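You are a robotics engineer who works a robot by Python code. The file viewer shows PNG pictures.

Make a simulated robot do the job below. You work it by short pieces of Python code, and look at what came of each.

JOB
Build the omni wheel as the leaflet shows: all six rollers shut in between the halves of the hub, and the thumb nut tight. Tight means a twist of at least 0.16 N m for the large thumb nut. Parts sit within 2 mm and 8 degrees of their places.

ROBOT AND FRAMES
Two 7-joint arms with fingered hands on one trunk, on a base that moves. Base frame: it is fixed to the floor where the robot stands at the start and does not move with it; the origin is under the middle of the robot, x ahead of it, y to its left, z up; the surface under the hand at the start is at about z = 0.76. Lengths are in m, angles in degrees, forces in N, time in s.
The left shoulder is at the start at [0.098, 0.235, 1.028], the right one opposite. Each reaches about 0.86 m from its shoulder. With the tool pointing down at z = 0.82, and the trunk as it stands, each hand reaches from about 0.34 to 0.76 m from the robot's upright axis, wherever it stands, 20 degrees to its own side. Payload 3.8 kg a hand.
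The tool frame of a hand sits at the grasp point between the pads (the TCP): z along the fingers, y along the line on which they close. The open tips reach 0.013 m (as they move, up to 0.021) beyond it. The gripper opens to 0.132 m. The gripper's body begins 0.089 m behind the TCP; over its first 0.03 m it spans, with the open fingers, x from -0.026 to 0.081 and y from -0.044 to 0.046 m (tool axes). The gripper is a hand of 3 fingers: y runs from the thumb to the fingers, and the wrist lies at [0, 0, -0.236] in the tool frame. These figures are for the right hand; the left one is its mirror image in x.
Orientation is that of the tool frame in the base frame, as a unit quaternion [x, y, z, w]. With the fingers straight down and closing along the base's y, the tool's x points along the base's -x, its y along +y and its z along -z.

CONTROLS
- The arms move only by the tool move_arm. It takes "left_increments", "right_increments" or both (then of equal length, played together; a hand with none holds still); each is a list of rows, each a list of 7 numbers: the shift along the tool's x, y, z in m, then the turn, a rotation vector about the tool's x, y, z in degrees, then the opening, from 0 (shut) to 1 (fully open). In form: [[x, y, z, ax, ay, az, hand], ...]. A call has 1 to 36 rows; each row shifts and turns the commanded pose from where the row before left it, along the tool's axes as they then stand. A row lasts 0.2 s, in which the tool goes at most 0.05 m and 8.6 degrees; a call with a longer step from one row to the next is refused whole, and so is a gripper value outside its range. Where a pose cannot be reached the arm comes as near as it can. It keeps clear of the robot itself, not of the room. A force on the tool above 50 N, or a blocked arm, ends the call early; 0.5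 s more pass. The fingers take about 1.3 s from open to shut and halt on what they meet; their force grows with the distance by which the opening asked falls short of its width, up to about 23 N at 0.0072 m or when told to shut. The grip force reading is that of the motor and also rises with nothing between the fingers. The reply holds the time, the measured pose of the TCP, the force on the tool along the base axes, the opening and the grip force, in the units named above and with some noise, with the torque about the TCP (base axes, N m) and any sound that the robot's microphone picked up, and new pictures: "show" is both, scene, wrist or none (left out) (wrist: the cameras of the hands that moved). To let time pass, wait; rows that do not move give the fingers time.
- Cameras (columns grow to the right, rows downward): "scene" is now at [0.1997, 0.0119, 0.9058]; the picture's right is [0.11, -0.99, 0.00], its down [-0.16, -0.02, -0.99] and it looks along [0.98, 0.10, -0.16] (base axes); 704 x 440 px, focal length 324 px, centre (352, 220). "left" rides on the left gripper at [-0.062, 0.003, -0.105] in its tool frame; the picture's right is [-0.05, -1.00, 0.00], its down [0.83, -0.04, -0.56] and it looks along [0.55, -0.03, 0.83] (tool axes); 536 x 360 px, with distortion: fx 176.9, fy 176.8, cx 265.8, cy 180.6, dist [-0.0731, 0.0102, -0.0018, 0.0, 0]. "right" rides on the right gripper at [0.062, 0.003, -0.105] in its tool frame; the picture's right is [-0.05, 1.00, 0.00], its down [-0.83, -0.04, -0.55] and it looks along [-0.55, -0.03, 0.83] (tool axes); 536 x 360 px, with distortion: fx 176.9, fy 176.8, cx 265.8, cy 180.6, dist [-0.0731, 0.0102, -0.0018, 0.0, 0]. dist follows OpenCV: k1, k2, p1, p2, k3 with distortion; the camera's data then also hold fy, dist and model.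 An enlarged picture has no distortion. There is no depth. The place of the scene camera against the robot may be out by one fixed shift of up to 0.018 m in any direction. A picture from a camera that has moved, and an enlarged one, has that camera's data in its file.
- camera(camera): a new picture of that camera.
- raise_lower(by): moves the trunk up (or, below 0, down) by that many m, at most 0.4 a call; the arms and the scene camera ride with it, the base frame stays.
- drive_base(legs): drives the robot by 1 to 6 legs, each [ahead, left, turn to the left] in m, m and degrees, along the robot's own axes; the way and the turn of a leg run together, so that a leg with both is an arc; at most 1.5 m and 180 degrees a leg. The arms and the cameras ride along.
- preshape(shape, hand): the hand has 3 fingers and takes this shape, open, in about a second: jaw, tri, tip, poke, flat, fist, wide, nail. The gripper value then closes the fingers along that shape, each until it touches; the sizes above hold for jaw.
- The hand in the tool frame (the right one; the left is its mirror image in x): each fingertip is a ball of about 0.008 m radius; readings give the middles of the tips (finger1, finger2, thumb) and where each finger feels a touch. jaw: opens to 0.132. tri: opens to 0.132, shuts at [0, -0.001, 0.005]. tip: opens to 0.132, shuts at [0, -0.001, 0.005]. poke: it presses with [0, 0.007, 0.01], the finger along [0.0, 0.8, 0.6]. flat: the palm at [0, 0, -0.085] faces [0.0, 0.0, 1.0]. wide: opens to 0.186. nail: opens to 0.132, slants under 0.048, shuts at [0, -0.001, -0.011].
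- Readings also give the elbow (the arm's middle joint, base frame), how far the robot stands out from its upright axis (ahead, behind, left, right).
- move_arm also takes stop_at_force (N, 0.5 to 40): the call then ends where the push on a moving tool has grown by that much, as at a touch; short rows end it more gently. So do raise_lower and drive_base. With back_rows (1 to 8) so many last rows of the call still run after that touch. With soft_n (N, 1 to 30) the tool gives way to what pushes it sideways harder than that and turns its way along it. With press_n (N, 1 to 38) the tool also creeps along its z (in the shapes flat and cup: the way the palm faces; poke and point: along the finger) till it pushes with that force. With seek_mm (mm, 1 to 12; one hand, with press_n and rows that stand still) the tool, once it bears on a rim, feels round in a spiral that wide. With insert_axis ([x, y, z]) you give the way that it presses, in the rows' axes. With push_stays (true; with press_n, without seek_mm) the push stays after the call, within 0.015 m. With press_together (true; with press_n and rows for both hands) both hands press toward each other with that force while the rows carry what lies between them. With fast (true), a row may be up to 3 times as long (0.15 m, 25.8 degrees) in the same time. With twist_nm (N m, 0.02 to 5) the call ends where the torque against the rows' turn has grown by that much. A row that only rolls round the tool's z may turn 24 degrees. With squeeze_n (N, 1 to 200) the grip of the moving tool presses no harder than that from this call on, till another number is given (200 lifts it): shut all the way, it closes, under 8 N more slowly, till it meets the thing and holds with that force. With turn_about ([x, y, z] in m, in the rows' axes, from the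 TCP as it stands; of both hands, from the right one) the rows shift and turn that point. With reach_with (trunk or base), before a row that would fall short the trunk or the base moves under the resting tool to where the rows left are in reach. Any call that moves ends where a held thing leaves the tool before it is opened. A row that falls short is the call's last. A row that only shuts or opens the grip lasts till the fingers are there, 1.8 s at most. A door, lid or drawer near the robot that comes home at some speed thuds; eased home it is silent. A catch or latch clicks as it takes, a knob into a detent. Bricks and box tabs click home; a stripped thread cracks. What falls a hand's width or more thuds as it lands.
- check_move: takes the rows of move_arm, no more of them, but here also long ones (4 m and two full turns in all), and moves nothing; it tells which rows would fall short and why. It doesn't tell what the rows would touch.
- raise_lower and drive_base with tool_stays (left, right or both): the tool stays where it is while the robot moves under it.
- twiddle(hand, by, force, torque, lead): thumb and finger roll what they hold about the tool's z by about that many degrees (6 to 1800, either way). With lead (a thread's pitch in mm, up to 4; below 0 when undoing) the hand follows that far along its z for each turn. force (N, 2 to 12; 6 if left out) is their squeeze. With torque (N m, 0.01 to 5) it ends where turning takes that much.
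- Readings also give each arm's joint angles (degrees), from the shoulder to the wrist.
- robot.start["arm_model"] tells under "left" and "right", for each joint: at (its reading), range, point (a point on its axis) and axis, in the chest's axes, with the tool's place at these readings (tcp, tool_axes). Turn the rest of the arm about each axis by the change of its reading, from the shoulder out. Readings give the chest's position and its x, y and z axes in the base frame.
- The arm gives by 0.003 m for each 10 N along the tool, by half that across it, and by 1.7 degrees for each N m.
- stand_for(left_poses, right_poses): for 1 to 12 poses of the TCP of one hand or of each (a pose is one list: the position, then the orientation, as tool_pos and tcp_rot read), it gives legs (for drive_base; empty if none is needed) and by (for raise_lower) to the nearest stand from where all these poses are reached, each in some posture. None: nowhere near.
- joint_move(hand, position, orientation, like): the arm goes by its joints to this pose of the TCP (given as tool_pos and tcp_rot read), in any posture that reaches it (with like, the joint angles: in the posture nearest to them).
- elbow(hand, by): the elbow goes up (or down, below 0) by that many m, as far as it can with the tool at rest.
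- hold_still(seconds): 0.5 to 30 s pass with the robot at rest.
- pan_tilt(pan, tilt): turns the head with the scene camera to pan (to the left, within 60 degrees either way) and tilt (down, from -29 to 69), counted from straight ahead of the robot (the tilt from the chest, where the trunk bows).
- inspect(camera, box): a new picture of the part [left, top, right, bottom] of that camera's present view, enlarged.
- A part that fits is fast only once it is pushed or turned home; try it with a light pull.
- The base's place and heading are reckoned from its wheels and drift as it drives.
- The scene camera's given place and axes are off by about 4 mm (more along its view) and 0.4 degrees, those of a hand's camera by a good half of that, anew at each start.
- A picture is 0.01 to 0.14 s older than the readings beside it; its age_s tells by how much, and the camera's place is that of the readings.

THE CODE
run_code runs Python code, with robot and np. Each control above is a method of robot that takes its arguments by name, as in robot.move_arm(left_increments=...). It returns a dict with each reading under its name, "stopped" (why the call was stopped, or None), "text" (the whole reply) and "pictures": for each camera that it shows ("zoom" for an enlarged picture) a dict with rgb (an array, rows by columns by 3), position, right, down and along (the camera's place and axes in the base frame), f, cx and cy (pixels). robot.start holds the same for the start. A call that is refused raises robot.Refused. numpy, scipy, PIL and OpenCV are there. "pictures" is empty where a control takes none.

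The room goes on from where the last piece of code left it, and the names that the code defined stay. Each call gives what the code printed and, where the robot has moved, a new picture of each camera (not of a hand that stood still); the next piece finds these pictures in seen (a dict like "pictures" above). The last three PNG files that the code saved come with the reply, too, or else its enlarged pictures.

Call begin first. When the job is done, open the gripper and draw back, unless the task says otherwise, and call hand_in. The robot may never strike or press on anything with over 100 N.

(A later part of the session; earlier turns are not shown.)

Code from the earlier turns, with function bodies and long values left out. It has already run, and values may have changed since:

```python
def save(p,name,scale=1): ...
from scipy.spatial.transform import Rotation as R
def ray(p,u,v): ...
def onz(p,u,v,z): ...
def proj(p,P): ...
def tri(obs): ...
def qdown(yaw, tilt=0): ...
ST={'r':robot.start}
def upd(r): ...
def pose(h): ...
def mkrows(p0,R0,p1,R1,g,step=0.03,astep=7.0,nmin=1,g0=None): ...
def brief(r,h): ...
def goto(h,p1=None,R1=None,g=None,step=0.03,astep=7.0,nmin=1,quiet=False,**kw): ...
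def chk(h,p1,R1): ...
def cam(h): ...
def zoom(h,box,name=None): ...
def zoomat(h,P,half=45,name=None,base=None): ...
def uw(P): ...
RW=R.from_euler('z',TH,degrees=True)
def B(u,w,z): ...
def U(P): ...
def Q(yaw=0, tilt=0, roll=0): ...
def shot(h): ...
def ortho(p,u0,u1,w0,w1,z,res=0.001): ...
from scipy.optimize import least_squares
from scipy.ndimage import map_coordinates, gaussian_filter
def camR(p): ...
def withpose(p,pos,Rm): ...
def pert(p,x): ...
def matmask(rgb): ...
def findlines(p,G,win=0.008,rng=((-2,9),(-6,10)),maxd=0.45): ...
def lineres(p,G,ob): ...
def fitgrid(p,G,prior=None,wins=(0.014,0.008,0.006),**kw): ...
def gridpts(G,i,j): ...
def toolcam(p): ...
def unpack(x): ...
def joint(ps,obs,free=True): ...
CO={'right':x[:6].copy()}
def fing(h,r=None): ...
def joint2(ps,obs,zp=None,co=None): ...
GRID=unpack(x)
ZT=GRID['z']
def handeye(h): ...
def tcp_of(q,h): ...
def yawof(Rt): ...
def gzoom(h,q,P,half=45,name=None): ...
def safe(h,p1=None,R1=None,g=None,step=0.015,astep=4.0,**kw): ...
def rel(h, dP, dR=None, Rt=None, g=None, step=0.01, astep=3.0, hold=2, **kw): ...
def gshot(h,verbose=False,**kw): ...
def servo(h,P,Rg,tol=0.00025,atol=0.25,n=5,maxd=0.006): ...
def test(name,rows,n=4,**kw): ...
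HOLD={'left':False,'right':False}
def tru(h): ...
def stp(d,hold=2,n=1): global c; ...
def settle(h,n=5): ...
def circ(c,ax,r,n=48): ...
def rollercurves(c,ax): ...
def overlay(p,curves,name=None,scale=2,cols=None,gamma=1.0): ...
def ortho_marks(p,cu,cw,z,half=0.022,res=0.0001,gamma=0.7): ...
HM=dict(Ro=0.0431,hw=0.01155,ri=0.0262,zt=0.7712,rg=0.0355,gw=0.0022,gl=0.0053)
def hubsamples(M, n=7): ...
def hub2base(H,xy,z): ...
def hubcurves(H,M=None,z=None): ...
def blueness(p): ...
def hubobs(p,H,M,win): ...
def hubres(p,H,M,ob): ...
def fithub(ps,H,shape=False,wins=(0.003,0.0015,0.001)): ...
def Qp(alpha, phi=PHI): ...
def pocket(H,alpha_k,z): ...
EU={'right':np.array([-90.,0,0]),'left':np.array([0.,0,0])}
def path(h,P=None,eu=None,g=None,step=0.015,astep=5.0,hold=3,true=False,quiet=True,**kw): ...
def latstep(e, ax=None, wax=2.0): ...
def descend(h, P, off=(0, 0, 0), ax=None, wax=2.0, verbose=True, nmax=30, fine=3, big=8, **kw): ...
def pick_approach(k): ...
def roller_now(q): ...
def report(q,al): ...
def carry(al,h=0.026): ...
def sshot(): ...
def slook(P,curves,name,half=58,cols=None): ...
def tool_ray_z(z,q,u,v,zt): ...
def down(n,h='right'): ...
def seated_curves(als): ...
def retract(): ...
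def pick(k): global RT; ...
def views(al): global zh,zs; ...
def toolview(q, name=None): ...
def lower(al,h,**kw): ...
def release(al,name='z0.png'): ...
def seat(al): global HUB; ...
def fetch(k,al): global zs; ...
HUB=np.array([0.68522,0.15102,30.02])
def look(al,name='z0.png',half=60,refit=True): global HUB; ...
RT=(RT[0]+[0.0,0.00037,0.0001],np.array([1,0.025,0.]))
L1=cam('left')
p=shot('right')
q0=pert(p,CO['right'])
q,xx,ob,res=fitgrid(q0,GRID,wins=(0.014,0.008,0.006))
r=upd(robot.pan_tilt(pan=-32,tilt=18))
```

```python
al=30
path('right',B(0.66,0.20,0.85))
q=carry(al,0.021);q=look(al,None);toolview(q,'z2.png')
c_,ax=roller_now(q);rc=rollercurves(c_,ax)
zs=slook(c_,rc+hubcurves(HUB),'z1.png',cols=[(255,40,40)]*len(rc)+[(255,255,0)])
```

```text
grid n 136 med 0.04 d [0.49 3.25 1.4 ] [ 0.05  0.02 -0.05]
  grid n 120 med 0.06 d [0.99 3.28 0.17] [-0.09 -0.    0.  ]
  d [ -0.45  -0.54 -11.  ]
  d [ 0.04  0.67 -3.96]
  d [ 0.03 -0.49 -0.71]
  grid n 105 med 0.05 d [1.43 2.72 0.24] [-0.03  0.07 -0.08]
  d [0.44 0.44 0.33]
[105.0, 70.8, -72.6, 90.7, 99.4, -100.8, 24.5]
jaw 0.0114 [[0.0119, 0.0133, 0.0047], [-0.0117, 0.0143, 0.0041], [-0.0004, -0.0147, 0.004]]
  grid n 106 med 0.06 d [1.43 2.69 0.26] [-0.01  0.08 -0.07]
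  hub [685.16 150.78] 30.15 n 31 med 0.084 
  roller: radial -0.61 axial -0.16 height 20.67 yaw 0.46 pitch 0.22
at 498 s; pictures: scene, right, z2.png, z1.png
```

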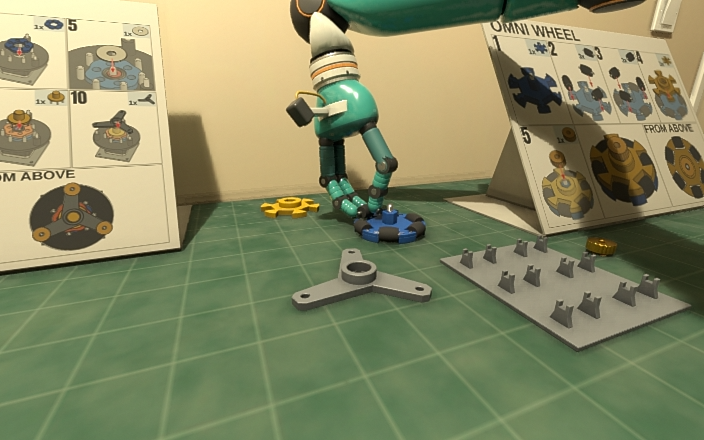

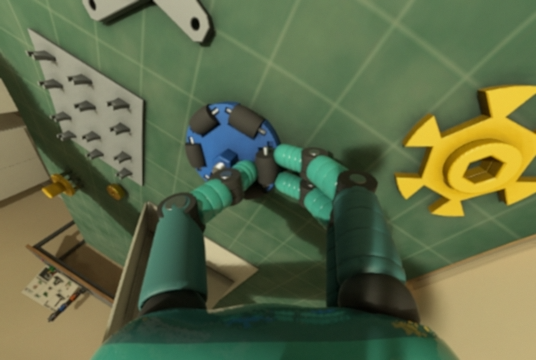

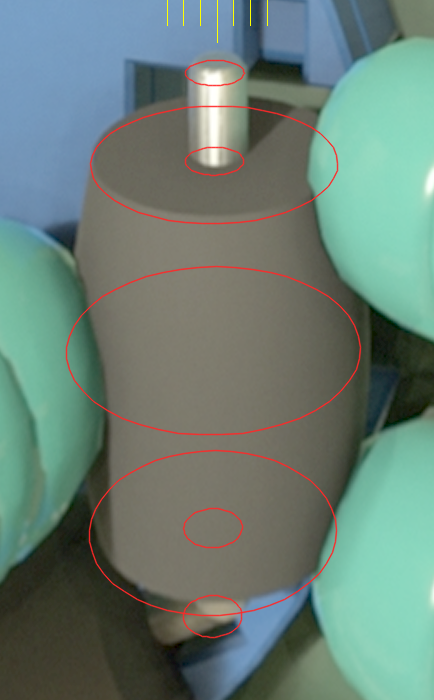

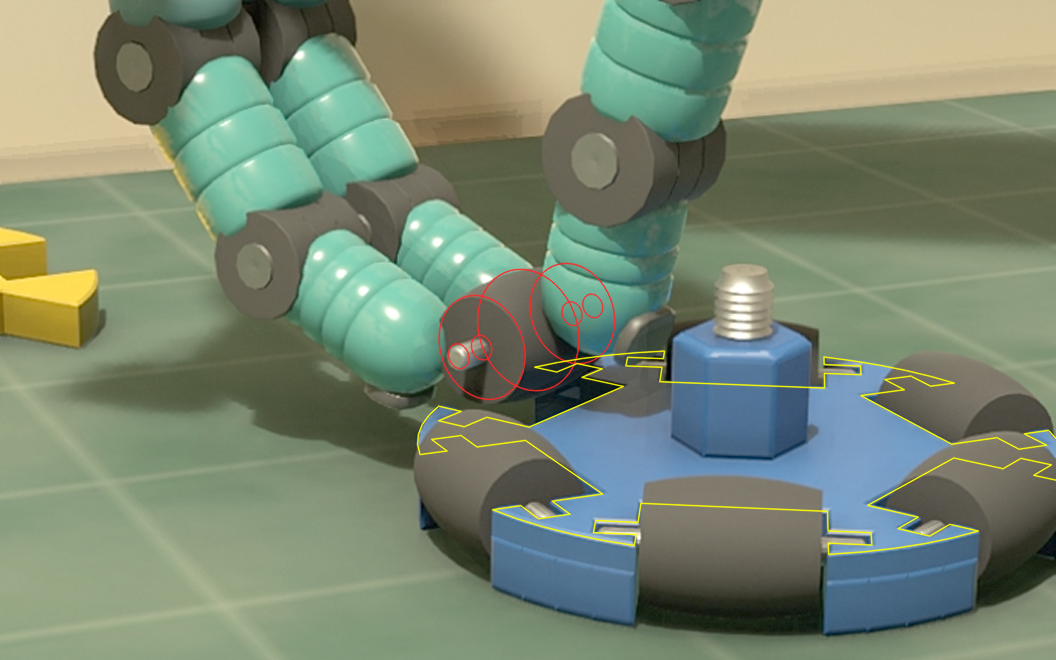

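```python
DRIFT=B(0.0009,0.0023,0.0005)
def shot(h):
    r=robot.camera(camera=h)
    p=dict(r['pictures'][h]);p['position']=p['position']+DRIFT
    p['tp'],p['tR']=pose(h) if h!='scene' else (None,None)
    return p
def pose(h):
    r=ST['r']; return np.array(r[h+'_tool_pos'],float)+DRIFT,R.from_quat(r[h+'_tcp_rot'])
RT=(RT[0]+[0.0003,0.0002,0.0003],np.array([1,0.005,0.]))
q=lower(al,0.0195,fine=1)
q=lower(al,0.0128,fine=7)
q=views(al);print(ST['r']['right_mean force'])
```

```text
d [ 0.5   0.13 -0.83]
  d [0.5  0.09 0.21]
  d [ 0.5   0.1  -6.49]
  d [ 0.53  0.06 -5.45]
  d [ 0.53  0.03 -4.42]
  d [ 0.51 -0.01 -3.4 ]
  d [ 0.55 -0.   -2.35]
  d [-0.33  0.36 -1.29]
  d [-1.21  0.61 -0.39]
  d [-0.31  0.36 -0.31]
  hub [685.34 150.59] 29.87 n 26 med 0.059 
  roller: radial 0.09 axial -0.46 height 13.10 yaw 0.52 pitch 0.20
[0.1, 0.04, -0.19]
at 508 s; pictures: scene, right, z2.png, z1.png
```

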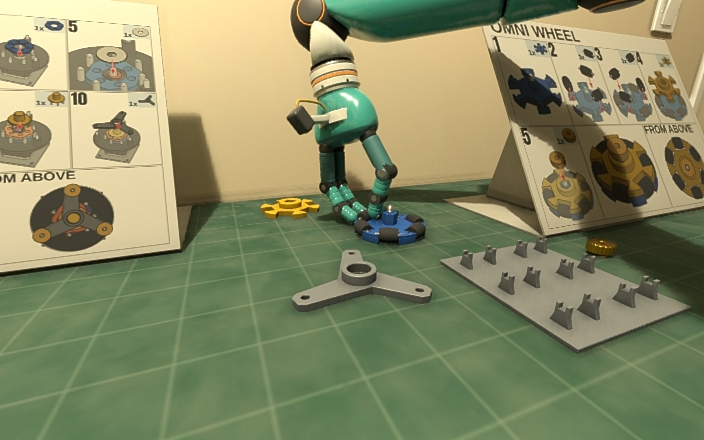

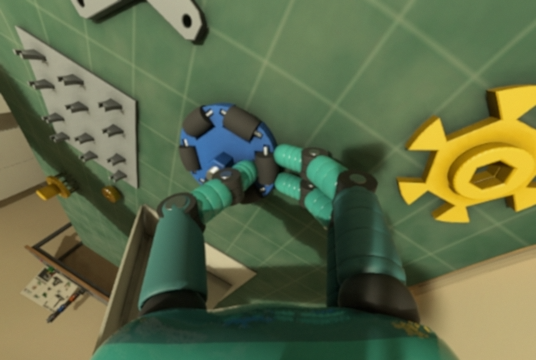

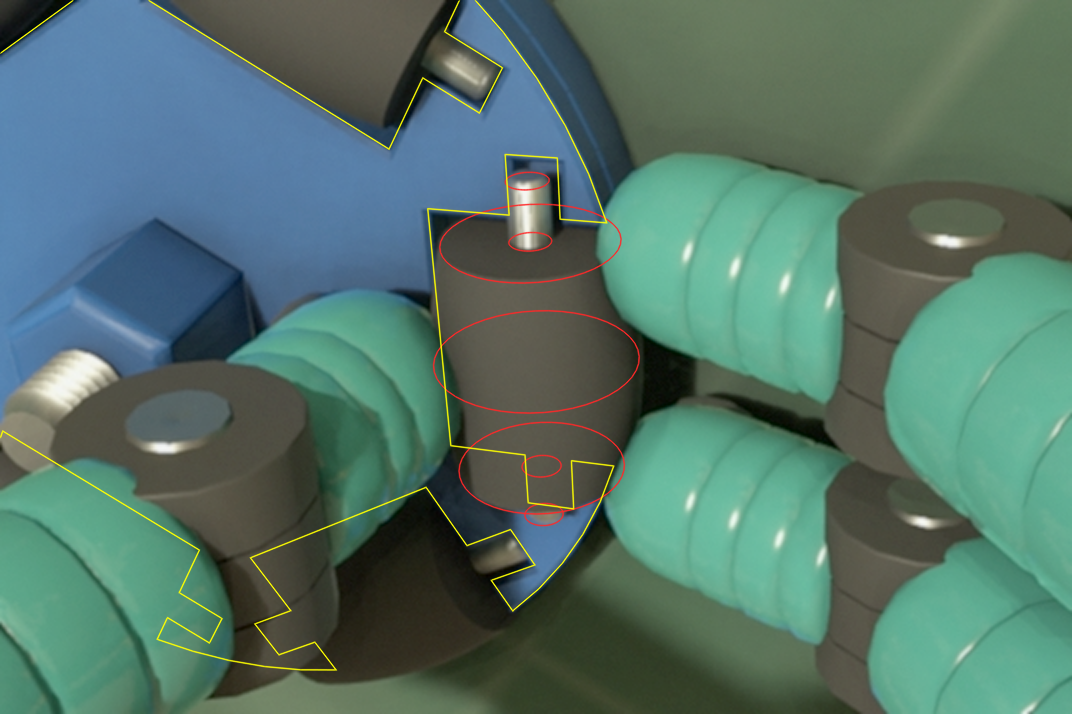

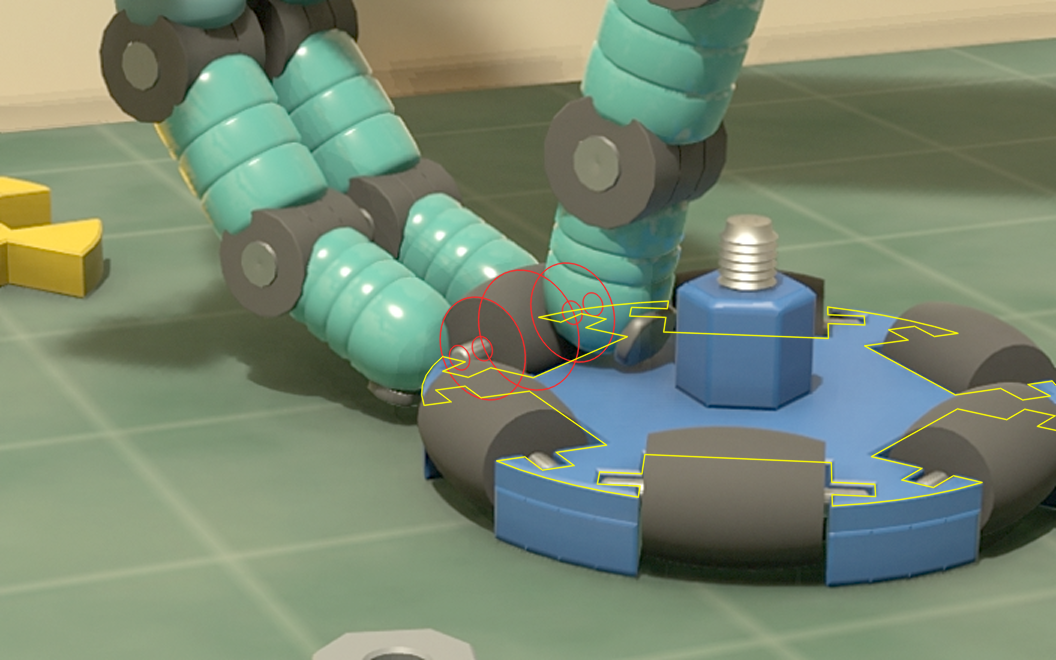

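```python
release(al,None);retract()
path('right',np.r_[pose('right')[0][:2],0.84])
path('right',B(0.735,0.15,0.835),[0,0,0],g=0.8,hold=6)
q=gshot('right',True);W1=gzoom('right',q,B(HUB[0],HUB[1],0.77),95,'z0.png');Hh,_=fithub([W1],HUB)
path('right',B(0.83,0.25,0.835),[0,0,0],g=0.8,hold=6);print(ST['r']['right_joint angles'])
q=gshot('right',True);Y1=gzoom('right',q,B(0.835,0.248,0.765),85,'z1.png')
path('right',B(0.77,0.25,0.82),[0,0,0],g=0.8,hold=6)
q=gshot('right',True);Y2=gzoom('right',q,B(0.835,0.248,0.765),85,'z2.png')
```

```text
released 0.0187 None [-0.36, -0.12, -0.17]
  grid n 128 med 0.03 d [ 1.48  1.83 -0.81] [ 0.06  0.07 -0.06]
  hub [685.26 150.87] 29.84 n 58 med 0.046 
[112.2, 58.6, -68.8, 71.7, 91.2, -94.4, -41.6]
  grid n 104 med 0.05 d [ 0.67  1.06 -0.76] [-0.02  0.07 -0.04]
  grid n 113 med 0.05 d [ 1.26  1.14 -0.62] [-0.04  0.06 -0.03]
at 523 s; pictures: scene, right, z0.png, z1.png, z2.png
```

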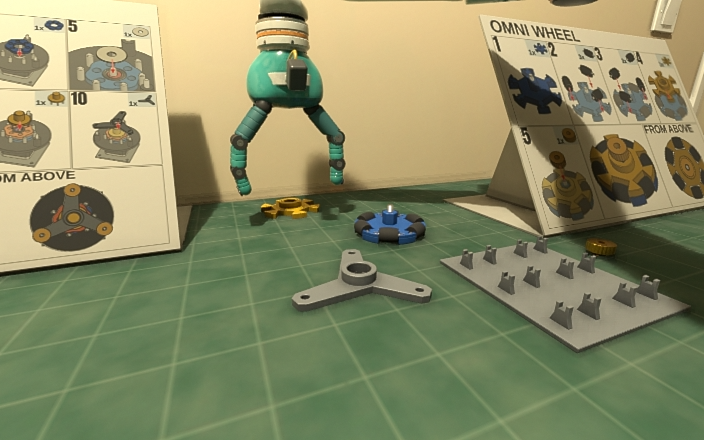

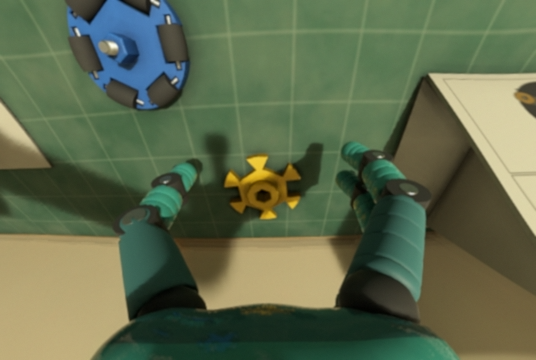

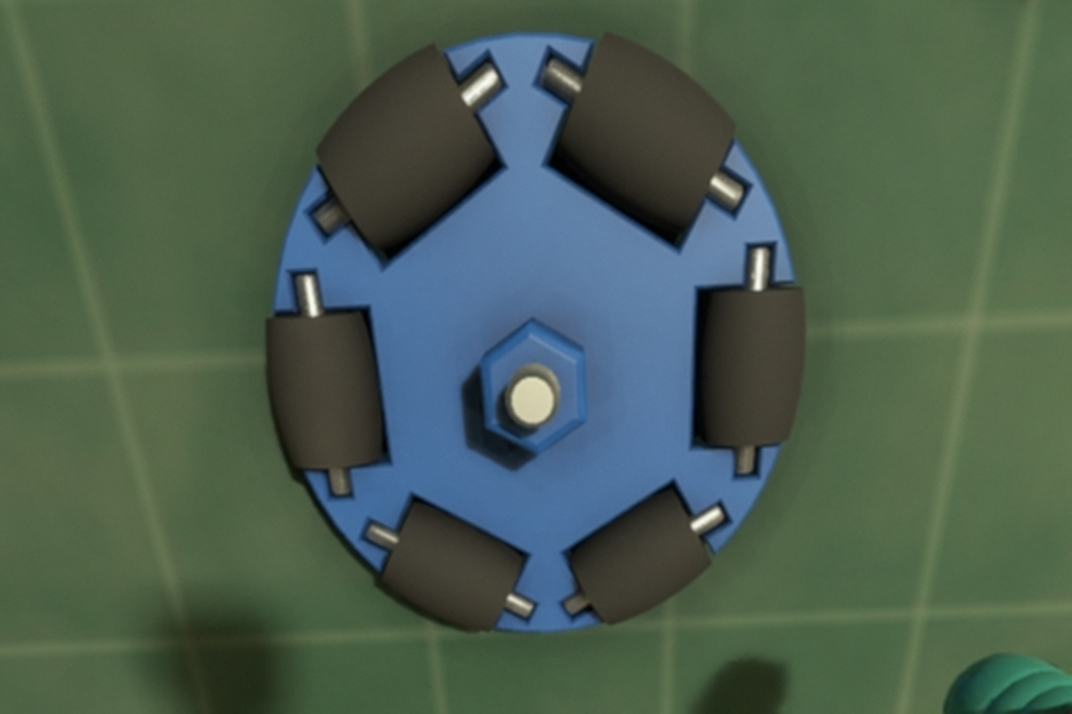

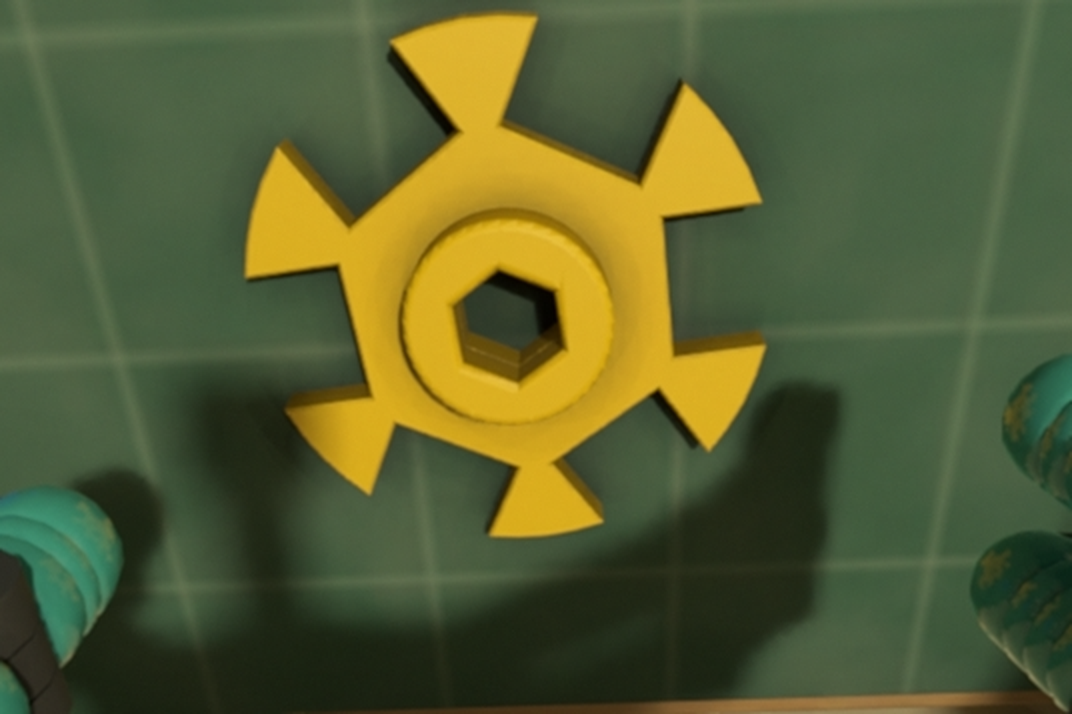

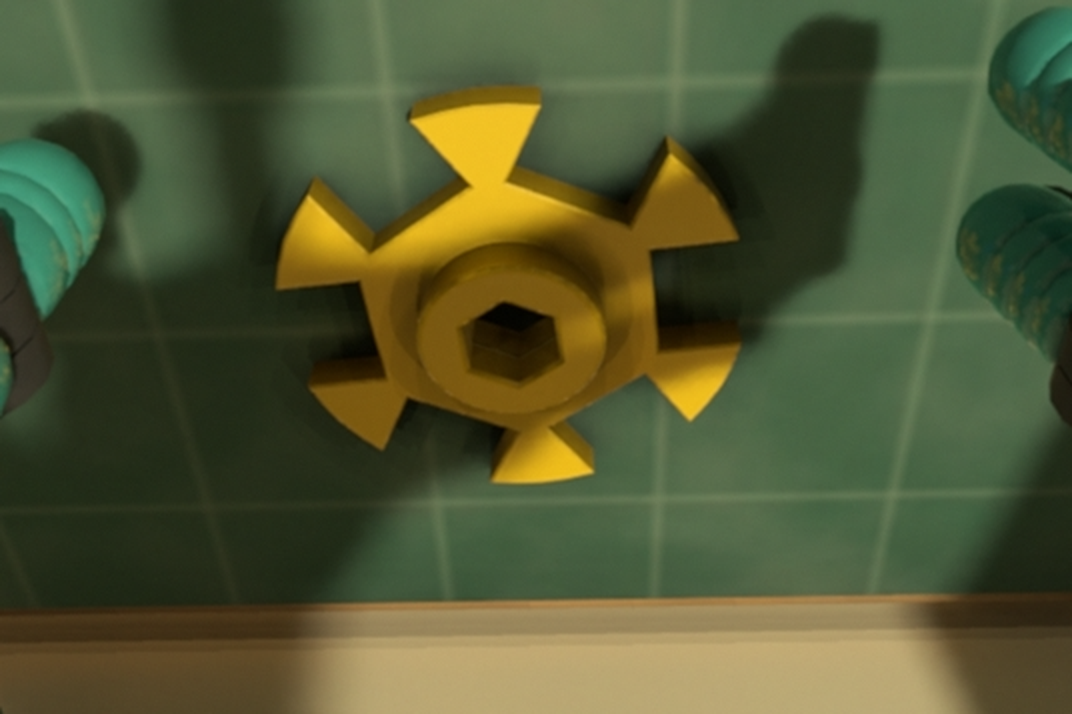

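```python
DRIFT=DRIFT+B(0.0008,0.0010,-0.0005)
a=[(390,42),(537,16),(685,84),(761,203),(766,345),(710,452),(603,520),(489,535),(371,495),(285,410),(246,278),(279,147),(499,270),(559,292),(565,348),(517,383),(462,362),(453,305)]
b=[(410,121),(541,104),(668,151),(739,239),(740,343),(692,422),(594,473),(492,482),(384,450),(309,388),(277,289),(310,194),(507,301),(555,318),(560,360),(519,384),(472,366),(466,326)]
XS=[]
for (u,v),(u2,v2) in zip(a,b):
    X,e=tri([(Y1,u/2,v/2),(Y2,u2/2,v2/2)]);XS.append(U(X));print(U(X)*1000,e[0])
XS=np.array(XS);c=XS[:12].mean(0);print(c,XS[12:].mean(0))
print(np.linalg.norm(XS[:,:2]-c[:2],axis=1)*1000)
print(np.degrees(np.arctan2(XS[:,1]-c[1],XS[:,0]-c[0])))
zb=XS[12:,2].mean()
print([U(onz(Y1,u/2,v/2,zb))*1000 for u,v in [(403,322),(612,320),(508,219),(510,424)]])
```

```text
[783.5912 229.6727 767.2328] [-0.1  0. ]
[781.4004 251.2799 767.2998] [ 0.1 -0. ]
[791.6257 272.5061 766.1359] [-0.8  0. ]
[809.1763 284.9569 767.1814] [ 0.3 -0. ]
[832.3248 286.7699 767.6533] [-0.6  0. ]
[851.6438 278.1986 768.0268] [ 0.2 -0. ]
[864.0992 258.7009 768.9342] [-0.  0.]
[866.6284 237.4728 768.2407] [ 0.4 -0. ]
[857.4533 216.2419 767.4744] [-0.  0.]
[839.4451 203.9596 768.5326] [ 0.1 -0. ]
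[816.5861 201.5965 767.2973] [ 0. -0.]
[797.0168 210.7602 766.878 ] [ 0.1 -0. ]
[815.0216 243.7389 775.3915] [ 0.8 -0. ]
[818.8604 252.4153 775.672 ] [-0.6  0. ]
[827.6963 252.9813 776.5551] [-0.6  0. ]
[833.4165 245.0831 776.1446] [ 0.1 -0. ]
[829.7975 236.4881 774.9752] [ 0.7 -0. ]
[820.0794 236.1301 775.593 ] [ 1.  -0.1]
[0.8242 0.2443 0.7676] [0.8241 0.2445 0.7757]
[43.2238 43.4067 43.0982 43.3207 43.1886 43.5507 42.3576 42.9324 43.4991
 43.1478 43.428  43.2367  9.2474  9.7057  9.3007  9.197   9.6168  9.2108]
[-160.1595  170.8041  139.1968  110.3613   79.2232   51.0216   19.814
   -9.2082  -40.2417  -69.3791 -100.1634 -129.0388 -176.2545  123.7262
   68.2462    4.6156  -54.765  -116.9179]
[array([822.3631, 227.6189, 775.7219]), array([823.7797, 260.8035, 775.7219]), array([807.3329, 245.4573, 775.7219]), array([840.8369, 243.3463, 775.7219])]
at 523 s; pictures: none, as the robot has not moved
```

```python
YM=dict(HM);YM.update(th=0.0073,hb=0.0154,rb=0.0167,hex=0.0094)
def ysamples():
    pts=[];nr=[];M=YM;a0=np.arcsin(M['hw']/M['Ro'])
    for k in range(6):
        a=np.radians(60*k);Rk=np.array([[np.cos(a),-np.sin(a)],[np.sin(a),np.cos(a)]]);P=[];N=[]
        for t in np.linspace(-0.8,0.8,7): P.append([M['ri'],t*M['hw']]);N.append([1,0])
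        for s in (-1,1):
            for x in np.linspace(0.029,0.040,7): P.append([x,s*M['hw']]);N.append([0,-s])
        for t in np.linspace(0.1,0.9,7):
            b=a0+t*(np.pi/3-2*a0);P.append([M['Ro']*np.cos(b),M['Ro']*np.sin(b)]);N.append([np.cos(b),np.sin(b)])
        pts+=list(np.array(P)@Rk.T);nr+=list(np.array(N,float)@Rk.T)
    return np.c_[np.array(pts),np.zeros(len(pts))],np.c_[np.array(nr),np.zeros(len(pts))]
def yobs(p,Y,win):
    c0,Ry=Y;im=blueness(p);P,N=ysamples();Hh,W=im.shape[:2];out=[];t=np.linspace(-win,win,25)
    for i in range(len(P)):
        face=(p['position']-(c0+Ry.apply(P[i])))@Ry.apply(N[i])>0
        Pi=P[i]+[0,0,0.0003 if face else YM['th']-0.0002]
        uv=proj(p,c0+Ry.apply(Pi+np.outer(t,N[i])))
        if uv.min()<2 or uv[:,0].max()>W-2 or uv[:,1].max()>Hh-2 or np.linalg.norm(uv[0]-uv[-1])<5: continue
        c=np.stack([map_coordinates(im[...,k],[uv[:,1]-.5,uv[:,0]-.5],order=1) for k in range(3)],1)
        yl=(c[:,0]-c[:,2])/(c.sum(1)+10);rg=(c[:,0]-c[:,1])
        if yl[:4].min()<0.27 or rg[:4].min()<2 or yl[-4:].max()>0.17: continue
        s=c[:,0]-c[:,2];mid=(s[:4].mean()+s[-4:].mean())/2
        cr=np.nonzero((s[:-1]>mid)&(s[1:]<=mid))[0]
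        if len(cr)!=1: continue
        j=cr[0];f=(s[j]-mid)/(s[j]-s[j+1]);out.append((*Pi,*N[i],*(uv[j]*(1-f)+uv[j+1]*f)))
    return np.array(out)
def yres(p,Y,ob):
    c0,Ry=Y;T=np.cross([0,0,1],ob[:,3:6])
    a=proj(p,c0+Ry.apply(ob[:,:3]-T*0.0005));b=proj(p,c0+Ry.apply(ob[:,:3]+T*0.0005));d=b-a;d/=np.linalg.norm(d,axis=1)[:,None];e=ob[:,6:8]-(a+b)/2
    return d[:,0]*e[:,1]-d[:,1]*e[:,0]
def ystate(Y):
    x=U(Y[1].apply([1,0,0]));z=U(Y[1].apply([0,0,1]))
    return 'centre %s height %.2f angle %.2f lean %s'%(np.round(U(Y[0])[:2]*1000,2),(Y[0][2]-ZT)*1000,np.degrees(np.arctan2(x[1],x[0])),np.round(np.degrees(z[:2]),2))
def fity(ps,Y,wins=(0.003,0.0015,0.001),sz=0.002,st=0.05):
    Y0=Y
    un=lambda x:(Y0[0]+x[:3],R.from_rotvec(x[3:])*Y0[1])
    x=np.zeros(6)
    for win in wins:
        use=[(p,o) for p,o in ((p,yobs(p,un(x),win)) for p in ps) if len(o)]
        f=lambda x:np.r_[np.concatenate([yres(p,un(x),o) for p,o in use]),x[2]/sz,x[3:5]/st]
        so=least_squares(f,x,loss='cauchy',f_scale=0.7,x_scale=[1e-3]*3+[1e-2]*3);x=so.x
    Y=un(x);print('  yellow',ystate(Y),'n',[len(o) for p,o in use],'med px',np.round(np.median(np.abs(so.fun)),2));return Y
def ycurves(Y):
    c0,Ry=Y;M=YM;xo=np.sqrt(M['Ro']**2-M['hw']**2);a0=np.arcsin(M['hw']/M['Ro']);P=[]
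    for k in range(6):
        a=np.radians(60*k);Rk=np.array([[np.cos(a),-np.sin(a)],[np.sin(a),np.cos(a)]]);h=M['hw']
        L=[[xo,-h],[M['ri'],-h],[M['ri'],h],[xo,h]]+[[M['Ro']*np.cos(b),M['Ro']*np.sin(b)] for b in np.linspace(a0,np.pi/3-a0,6)]
        P+=list(np.array(L)@Rk.T)
    P.append(P[0]);P=np.c_[np.array(P),np.full(len(P),M['th'])]
    t=np.radians(np.arange(30,391,60));Hx=np.c_[M['hex']*np.cos(t),M['hex']*np.sin(t),np.full(7,M['hb'])]
    return [c0+Ry.apply(P),c0+Ry.apply(Hx),c0+Ry.apply(Hx*[1,1,0]),c0+Ry.apply(circ(np.array([0,0,M['hb']]),np.array([0,0,1.]),M['rb']))]
YEL=(B(0.8242,0.2444,ZT),RW*R.from_euler('z',35.2,degrees=True))
YEL=fity([Y1,Y2],YEL);overlay(Y1,ycurves(YEL),'z1.png')
YOFF=np.array([0,0.0006,0.0]);Rg=Q(5.2)
YC=np.r_[YEL[0][:2],ZT+YM['th']+0.0165]
path('right',YC+[0,0,0.035],[5.2,0,0],g=0.31,hold=6,true=True)
q=descend('right',YC+[0,0,0.002],YOFF,fine=2);fing('right')
gzoom('right',q,YC-[0,0,0.01],70,'z0.png');slook(YC-[0,0,0.005],[],'z2.png');
```

```text
yellow centre [824.7  244.34] height -0.07 angle 35.09 lean [ 0.41 -0.11] n [132, 43] med px 0.14
  d [ -0.55  -1.6  -33.33]
  d [  0.69   0.68 -25.29]
  d [  0.06   0.33 -17.51]
  d [ 0.17  0.31 -9.2 ]
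  d [ 0.19  0.42 -2.42]
  d [ 0.21  0.42 -1.39]
  d [ 0.23  0.37 -0.4 ]
jaw 0.0413 [[0.0122, 0.0281, 0.0054], [-0.0123, 0.0291, 0.0051], [-0.0004, -0.0291, 0.0037]]
at 536 s; pictures: scene, right, z1.png, z0.png, z2.png
```

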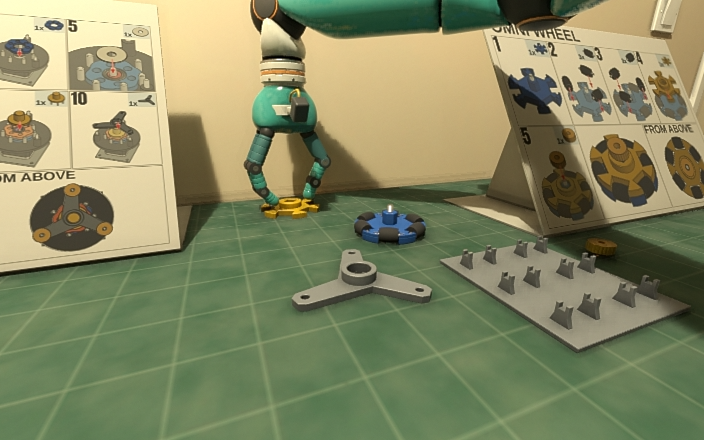

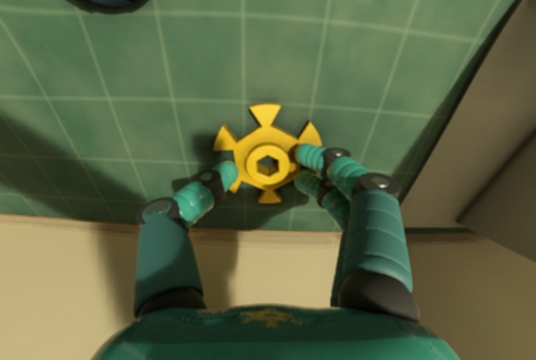

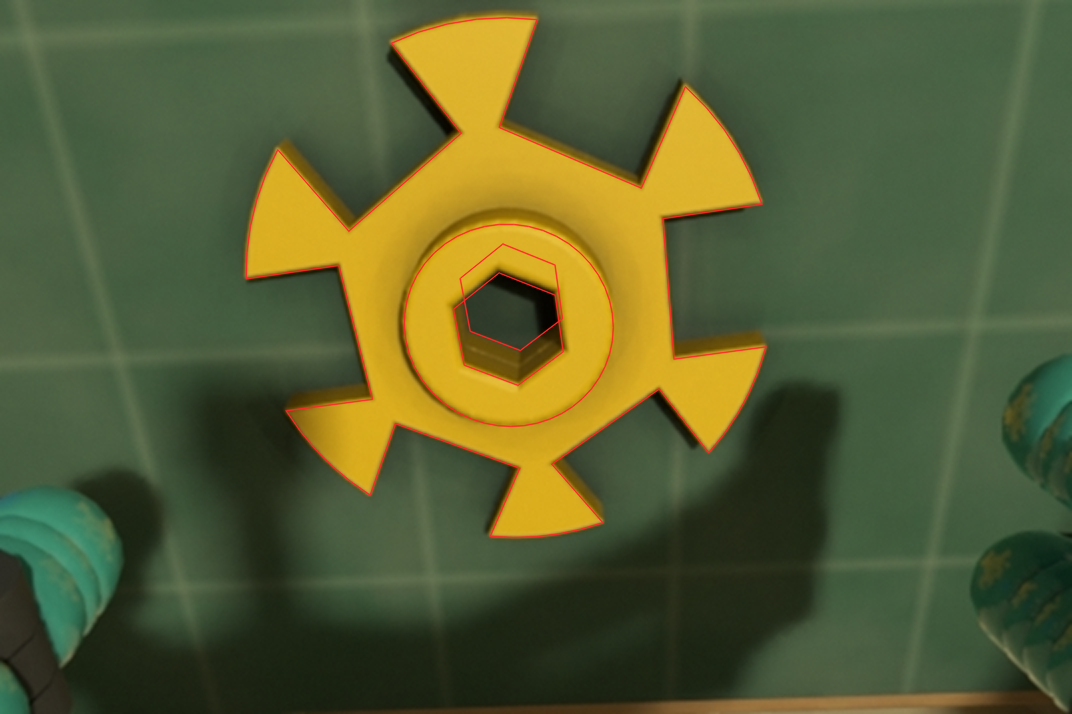

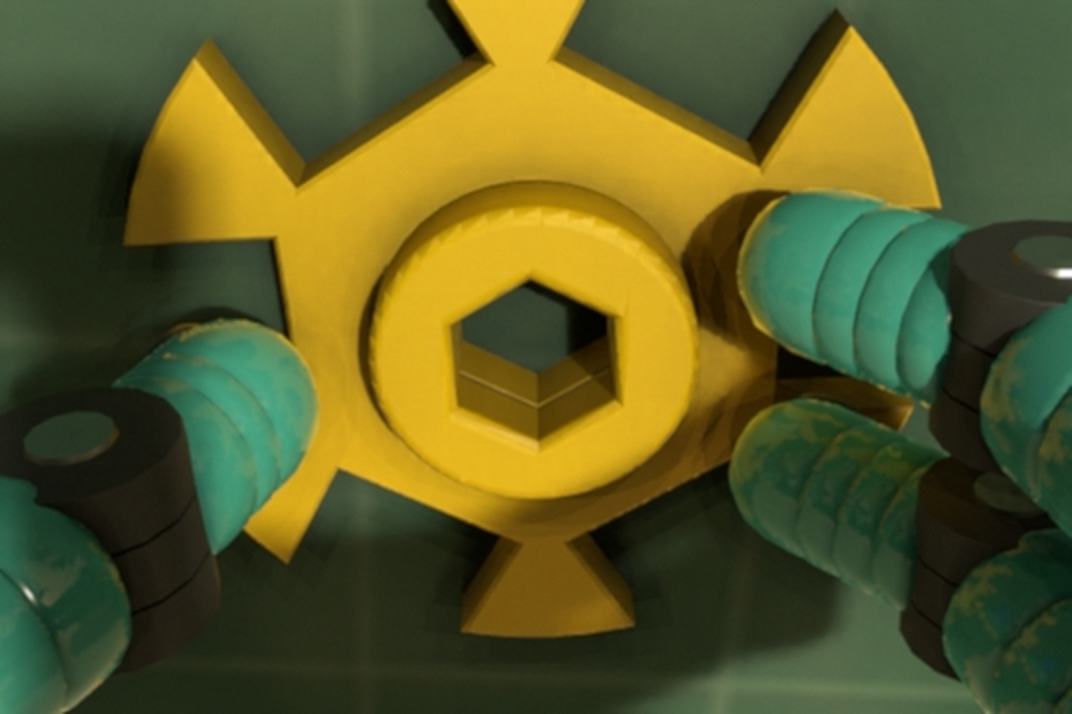

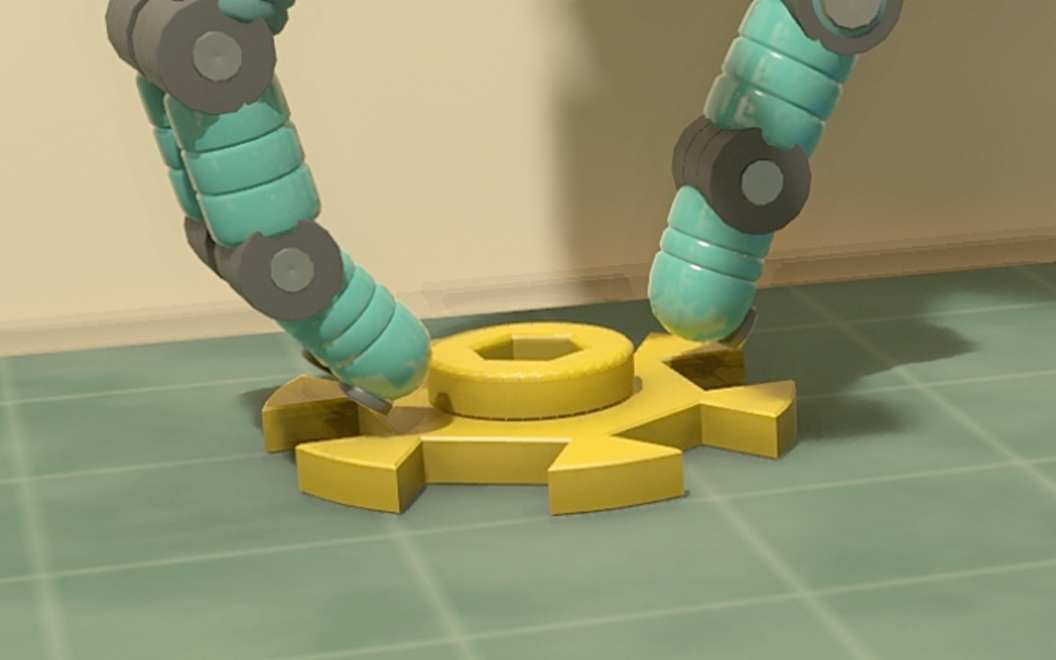

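```python
path('right',None,[5.2,0,2.5],g=0.27,hold=6,true=True)
YOFF=np.array([0,0.0006,0.005])
q=descend('right',YC-[0,0,0.005],YOFF,fine=3);fing('right')
for i in range(3):
    if 'right_touch' in ST['r']: break
    r=rel('right',[0,0,-0.001],hold=5);print(r['right_mean force'],r.get('right_touch'))
q=gshot('right');print(U(tcp_of(q,'right')[0]))
slook(YC-[0,0,0.005],[],'z0.png')
r=rel('right',[0,0,0],g=0.0,hold=6,squeeze_n=6);HOLD['right']=True;brief(r,'right');fing('right')
slook(YC-[0,0,0.005],[],'z1.png');
```

```text
d [ 0.32  0.33 -2.6 ]
  d [ 0.38  0.24 -1.53]
  d [ 0.38  0.25 -0.54]
  d [0.38 0.2  0.49]
jaw 0.035 [[0.0122, 0.0256, 0.0042], [-0.0122, 0.0256, 0.0049], [0.0003, -0.0275, 0.0042]]
[0.21, 0.05, 0.04] None
[-0.14, -0.09, 0.95] [None, None, [0.0002, -0.0252, 0.0131]]
[0.8244 0.2433 0.7818]
right t 545.6 pos [ 0.8602 -0.0094  0.7813] z [ 0.014  0.035 -0.999] yaw(y) -11.9 F [0.6, -0.9, 1.7] M [0.02, -0.04, 0.02] w 0.0267 gf 5.5 stop: None
   >> left_mean force: [0.03, 0.0, 0.12]
   >> right_mean force: [-0.16, -0.32, 1.3]
   >> right_touch: [[0.0091, 0.0152, 0.0074], [-0.0091, 0.0156, 0.0089], [-0.0012, -0.0216, 0.0112]]
   >> right joints allow a turn about the tool's z of: [220.0, -120.0]
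jaw 0.0267 [[0.0122, 0.0204, 0.0051], [-0.0118, 0.0215, 0.0057], [-0.0001, -0.0235, 0.0038]]
at 546 s; pictures: scene, right, z0.png, z1.png
```

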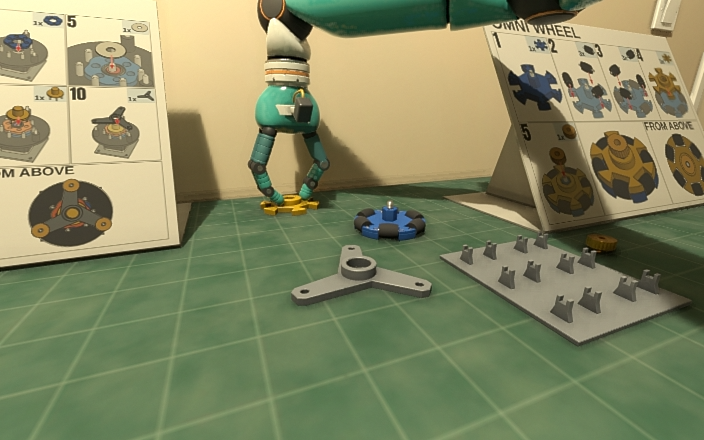

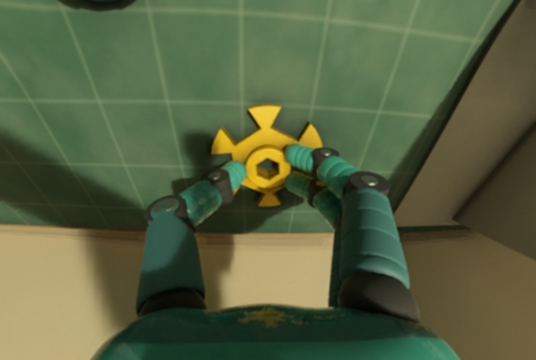

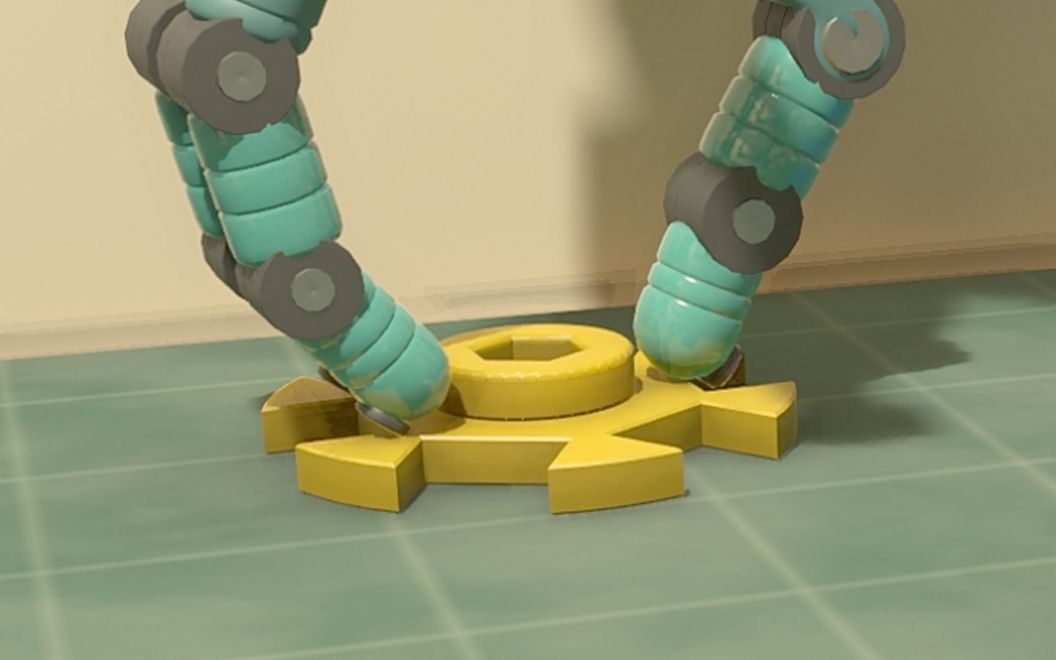

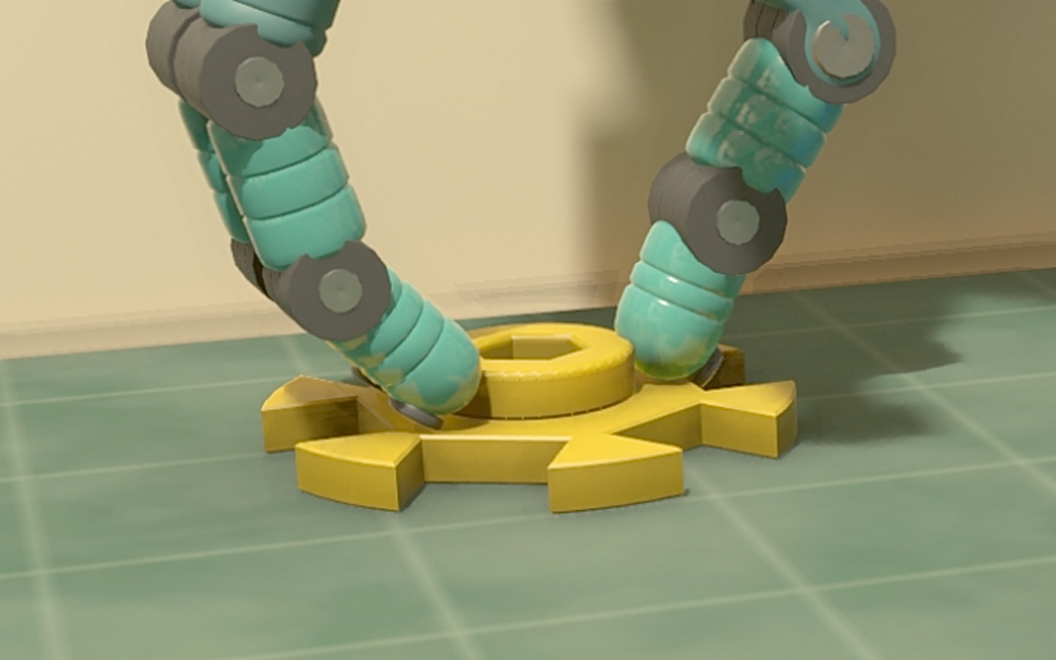

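```python
def ymeasure(names=(None,None),hub=False):
    global YT,YEL
    q=gshot('right');p_,R_=tcp_of(q,'right');Y=(p_+R_.apply(YT[0]),R_*YT[1])
    zh=gzoom('right',q,Y[0]+[0,0,0.007],100);sq=sshot();zs=gzoom('scene',sq,Y[0]+[0,0,0.003],62)
    Y=fity([zh,zs],Y,sz=0.01,st=0.1);YEL=Y
    YT=(R_.inv().apply(Y[0]-p_),R_.inv()*Y[1]);print('  in tool',YT[0]*1000)
    cs=ycurves(Y);cols=[(255,40,40)]*len(cs)
    if hub: cs+=hubcurves(HUB);cols+=[(0,255,255)]
    if names[0]: overlay(zh,cs,names[0],cols=cols)
    if names[1]: overlay(zs,cs,names[1],scale=1.5,cols=cols)
    return q
q=gshot('right');p_,R_=tcp_of(q,'right');YT=(R_.inv().apply(YEL[0]-p_),R_.inv()*YEL[1])
q=ymeasure()
r=rel('right',[0,0,0.007],step=0.001,hold=5);brief(r,'right')
q=ymeasure()
r=upd(robot.hold_still(seconds=4))
q=ymeasure(('z0.png','z1.png'))
```

```text
yellow centre [824.66 244.41] height 0.15 angle 35.16 lean [ 0.02 -0.03] n [68, 22] med px 0.16
  in tool [-0.3468  0.3968 21.6055]
right t 548.2 pos [ 0.86   -0.0085  0.7876] z [ 0.012  0.037 -0.999] yaw(y) -11.8 F [0.1, -0.5, 0.5] M [0.0, -0.01, 0.0] w 0.0264 gf 6.1 stop: None
   >> left_mean force: [-0.09, 0.28, 0.25]
   >> right_mean force: [-0.11, -0.2, -0.29]
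   >> right_touch: [[0.0097, 0.0146, 0.0082], [-0.0091, 0.0159, 0.0077], [-0.0008, -0.0216, 0.012]]
   >> right joints allow a turn about the tool's z of: [220.0, -120.0]
  yellow centre [824.59 244.65] height 6.56 angle 34.96 lean [-0.16  0.06] n [61, 14] med px 0.16
  in tool [-0.2387  0.6629 21.6681]
  yellow centre [824.6  244.67] height 6.50 angle 34.95 lean [-0.23  0.06] n [62, 14] med px 0.18
  in tool [-0.2702  0.6665 21.6802]
at 552 s; pictures: scene, right, z0.png, z1.png
```

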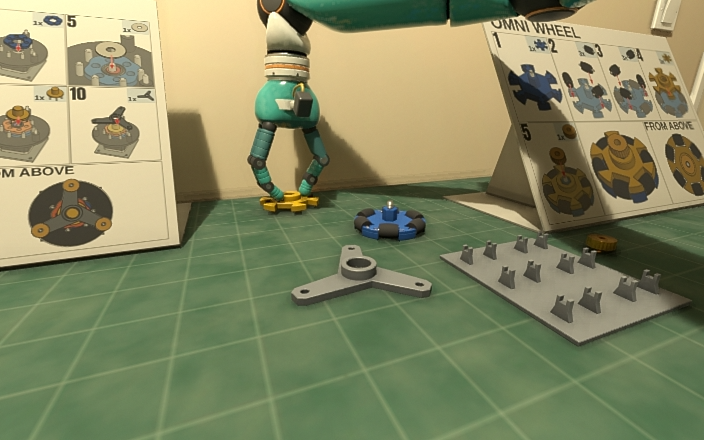

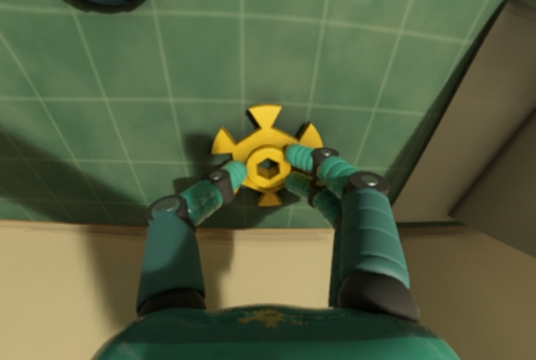

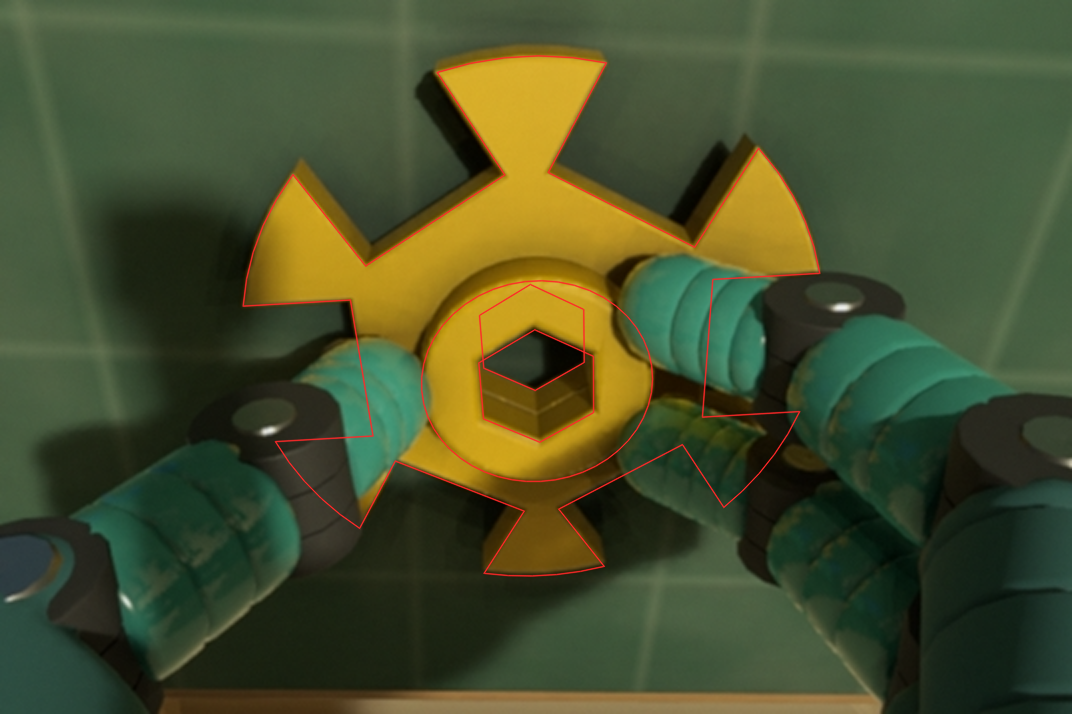

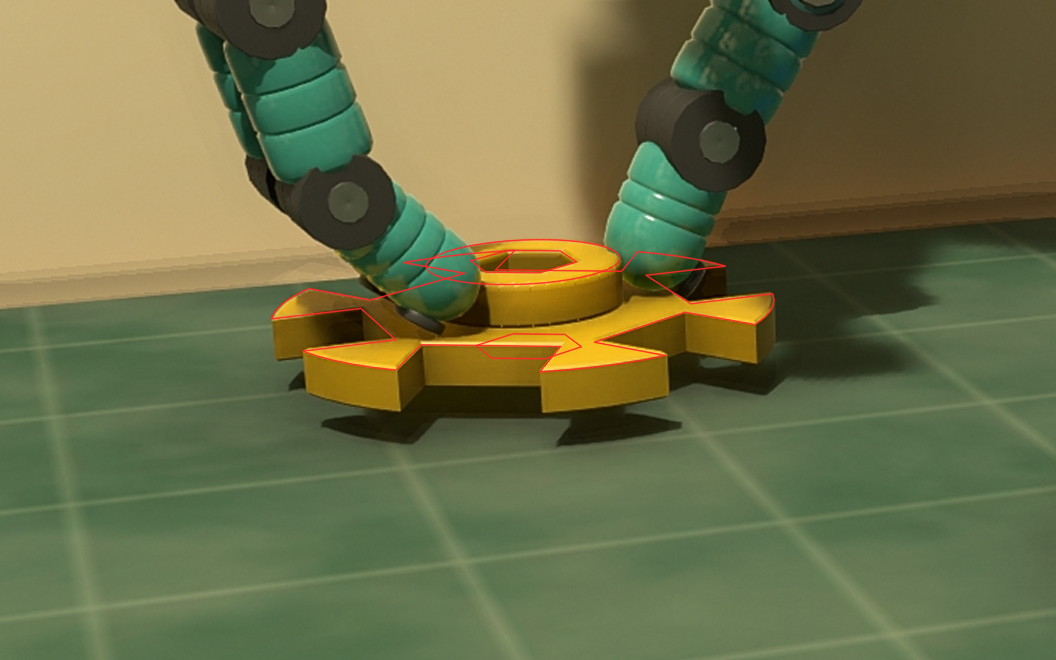

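```python
HUB=np.array([0.68524,0.15095,29.98])
r=rel('right',[0,0,0.045],step=0.005,hold=2)
eu=[5.2+(HUB[2]-34.95),0,2.5]
Pc=B(HUB[0],HUB[1],ZT+0.050);path('right',Pc-Q(*eu).apply(YT[0]),eu,step=0.01,hold=6,true=True)
q=ymeasure()
q=descend('right',B(HUB[0],HUB[1],ZT+0.037),YT[0],fine=2)
q=ymeasure(('z0.png','z1.png'),hub=True)
```

```text
yellow centre [684.   151.29] height 49.15 angle 29.78 lean [ 1.02 -0.59] n [72, 26] med px 0.2
  in tool [-0.1659  0.6506 21.8859]
  d [  1.25  -0.31 -12.15]
  d [ 0.11  0.05 -4.22]
  d [-0.29 -0.88 -2.11]
  d [ 0.22  0.7  -1.01]
  d [-0.21 -0.26  0.13]
  yellow centre [685.43 151.34] height 36.78 angle 29.81 lean [ 1.14 -0.39] n [68, 25] med px 0.2
  in tool [-0.1365  0.774  21.9715]
at 565 s; pictures: scene, right, z0.png, z1.png
```

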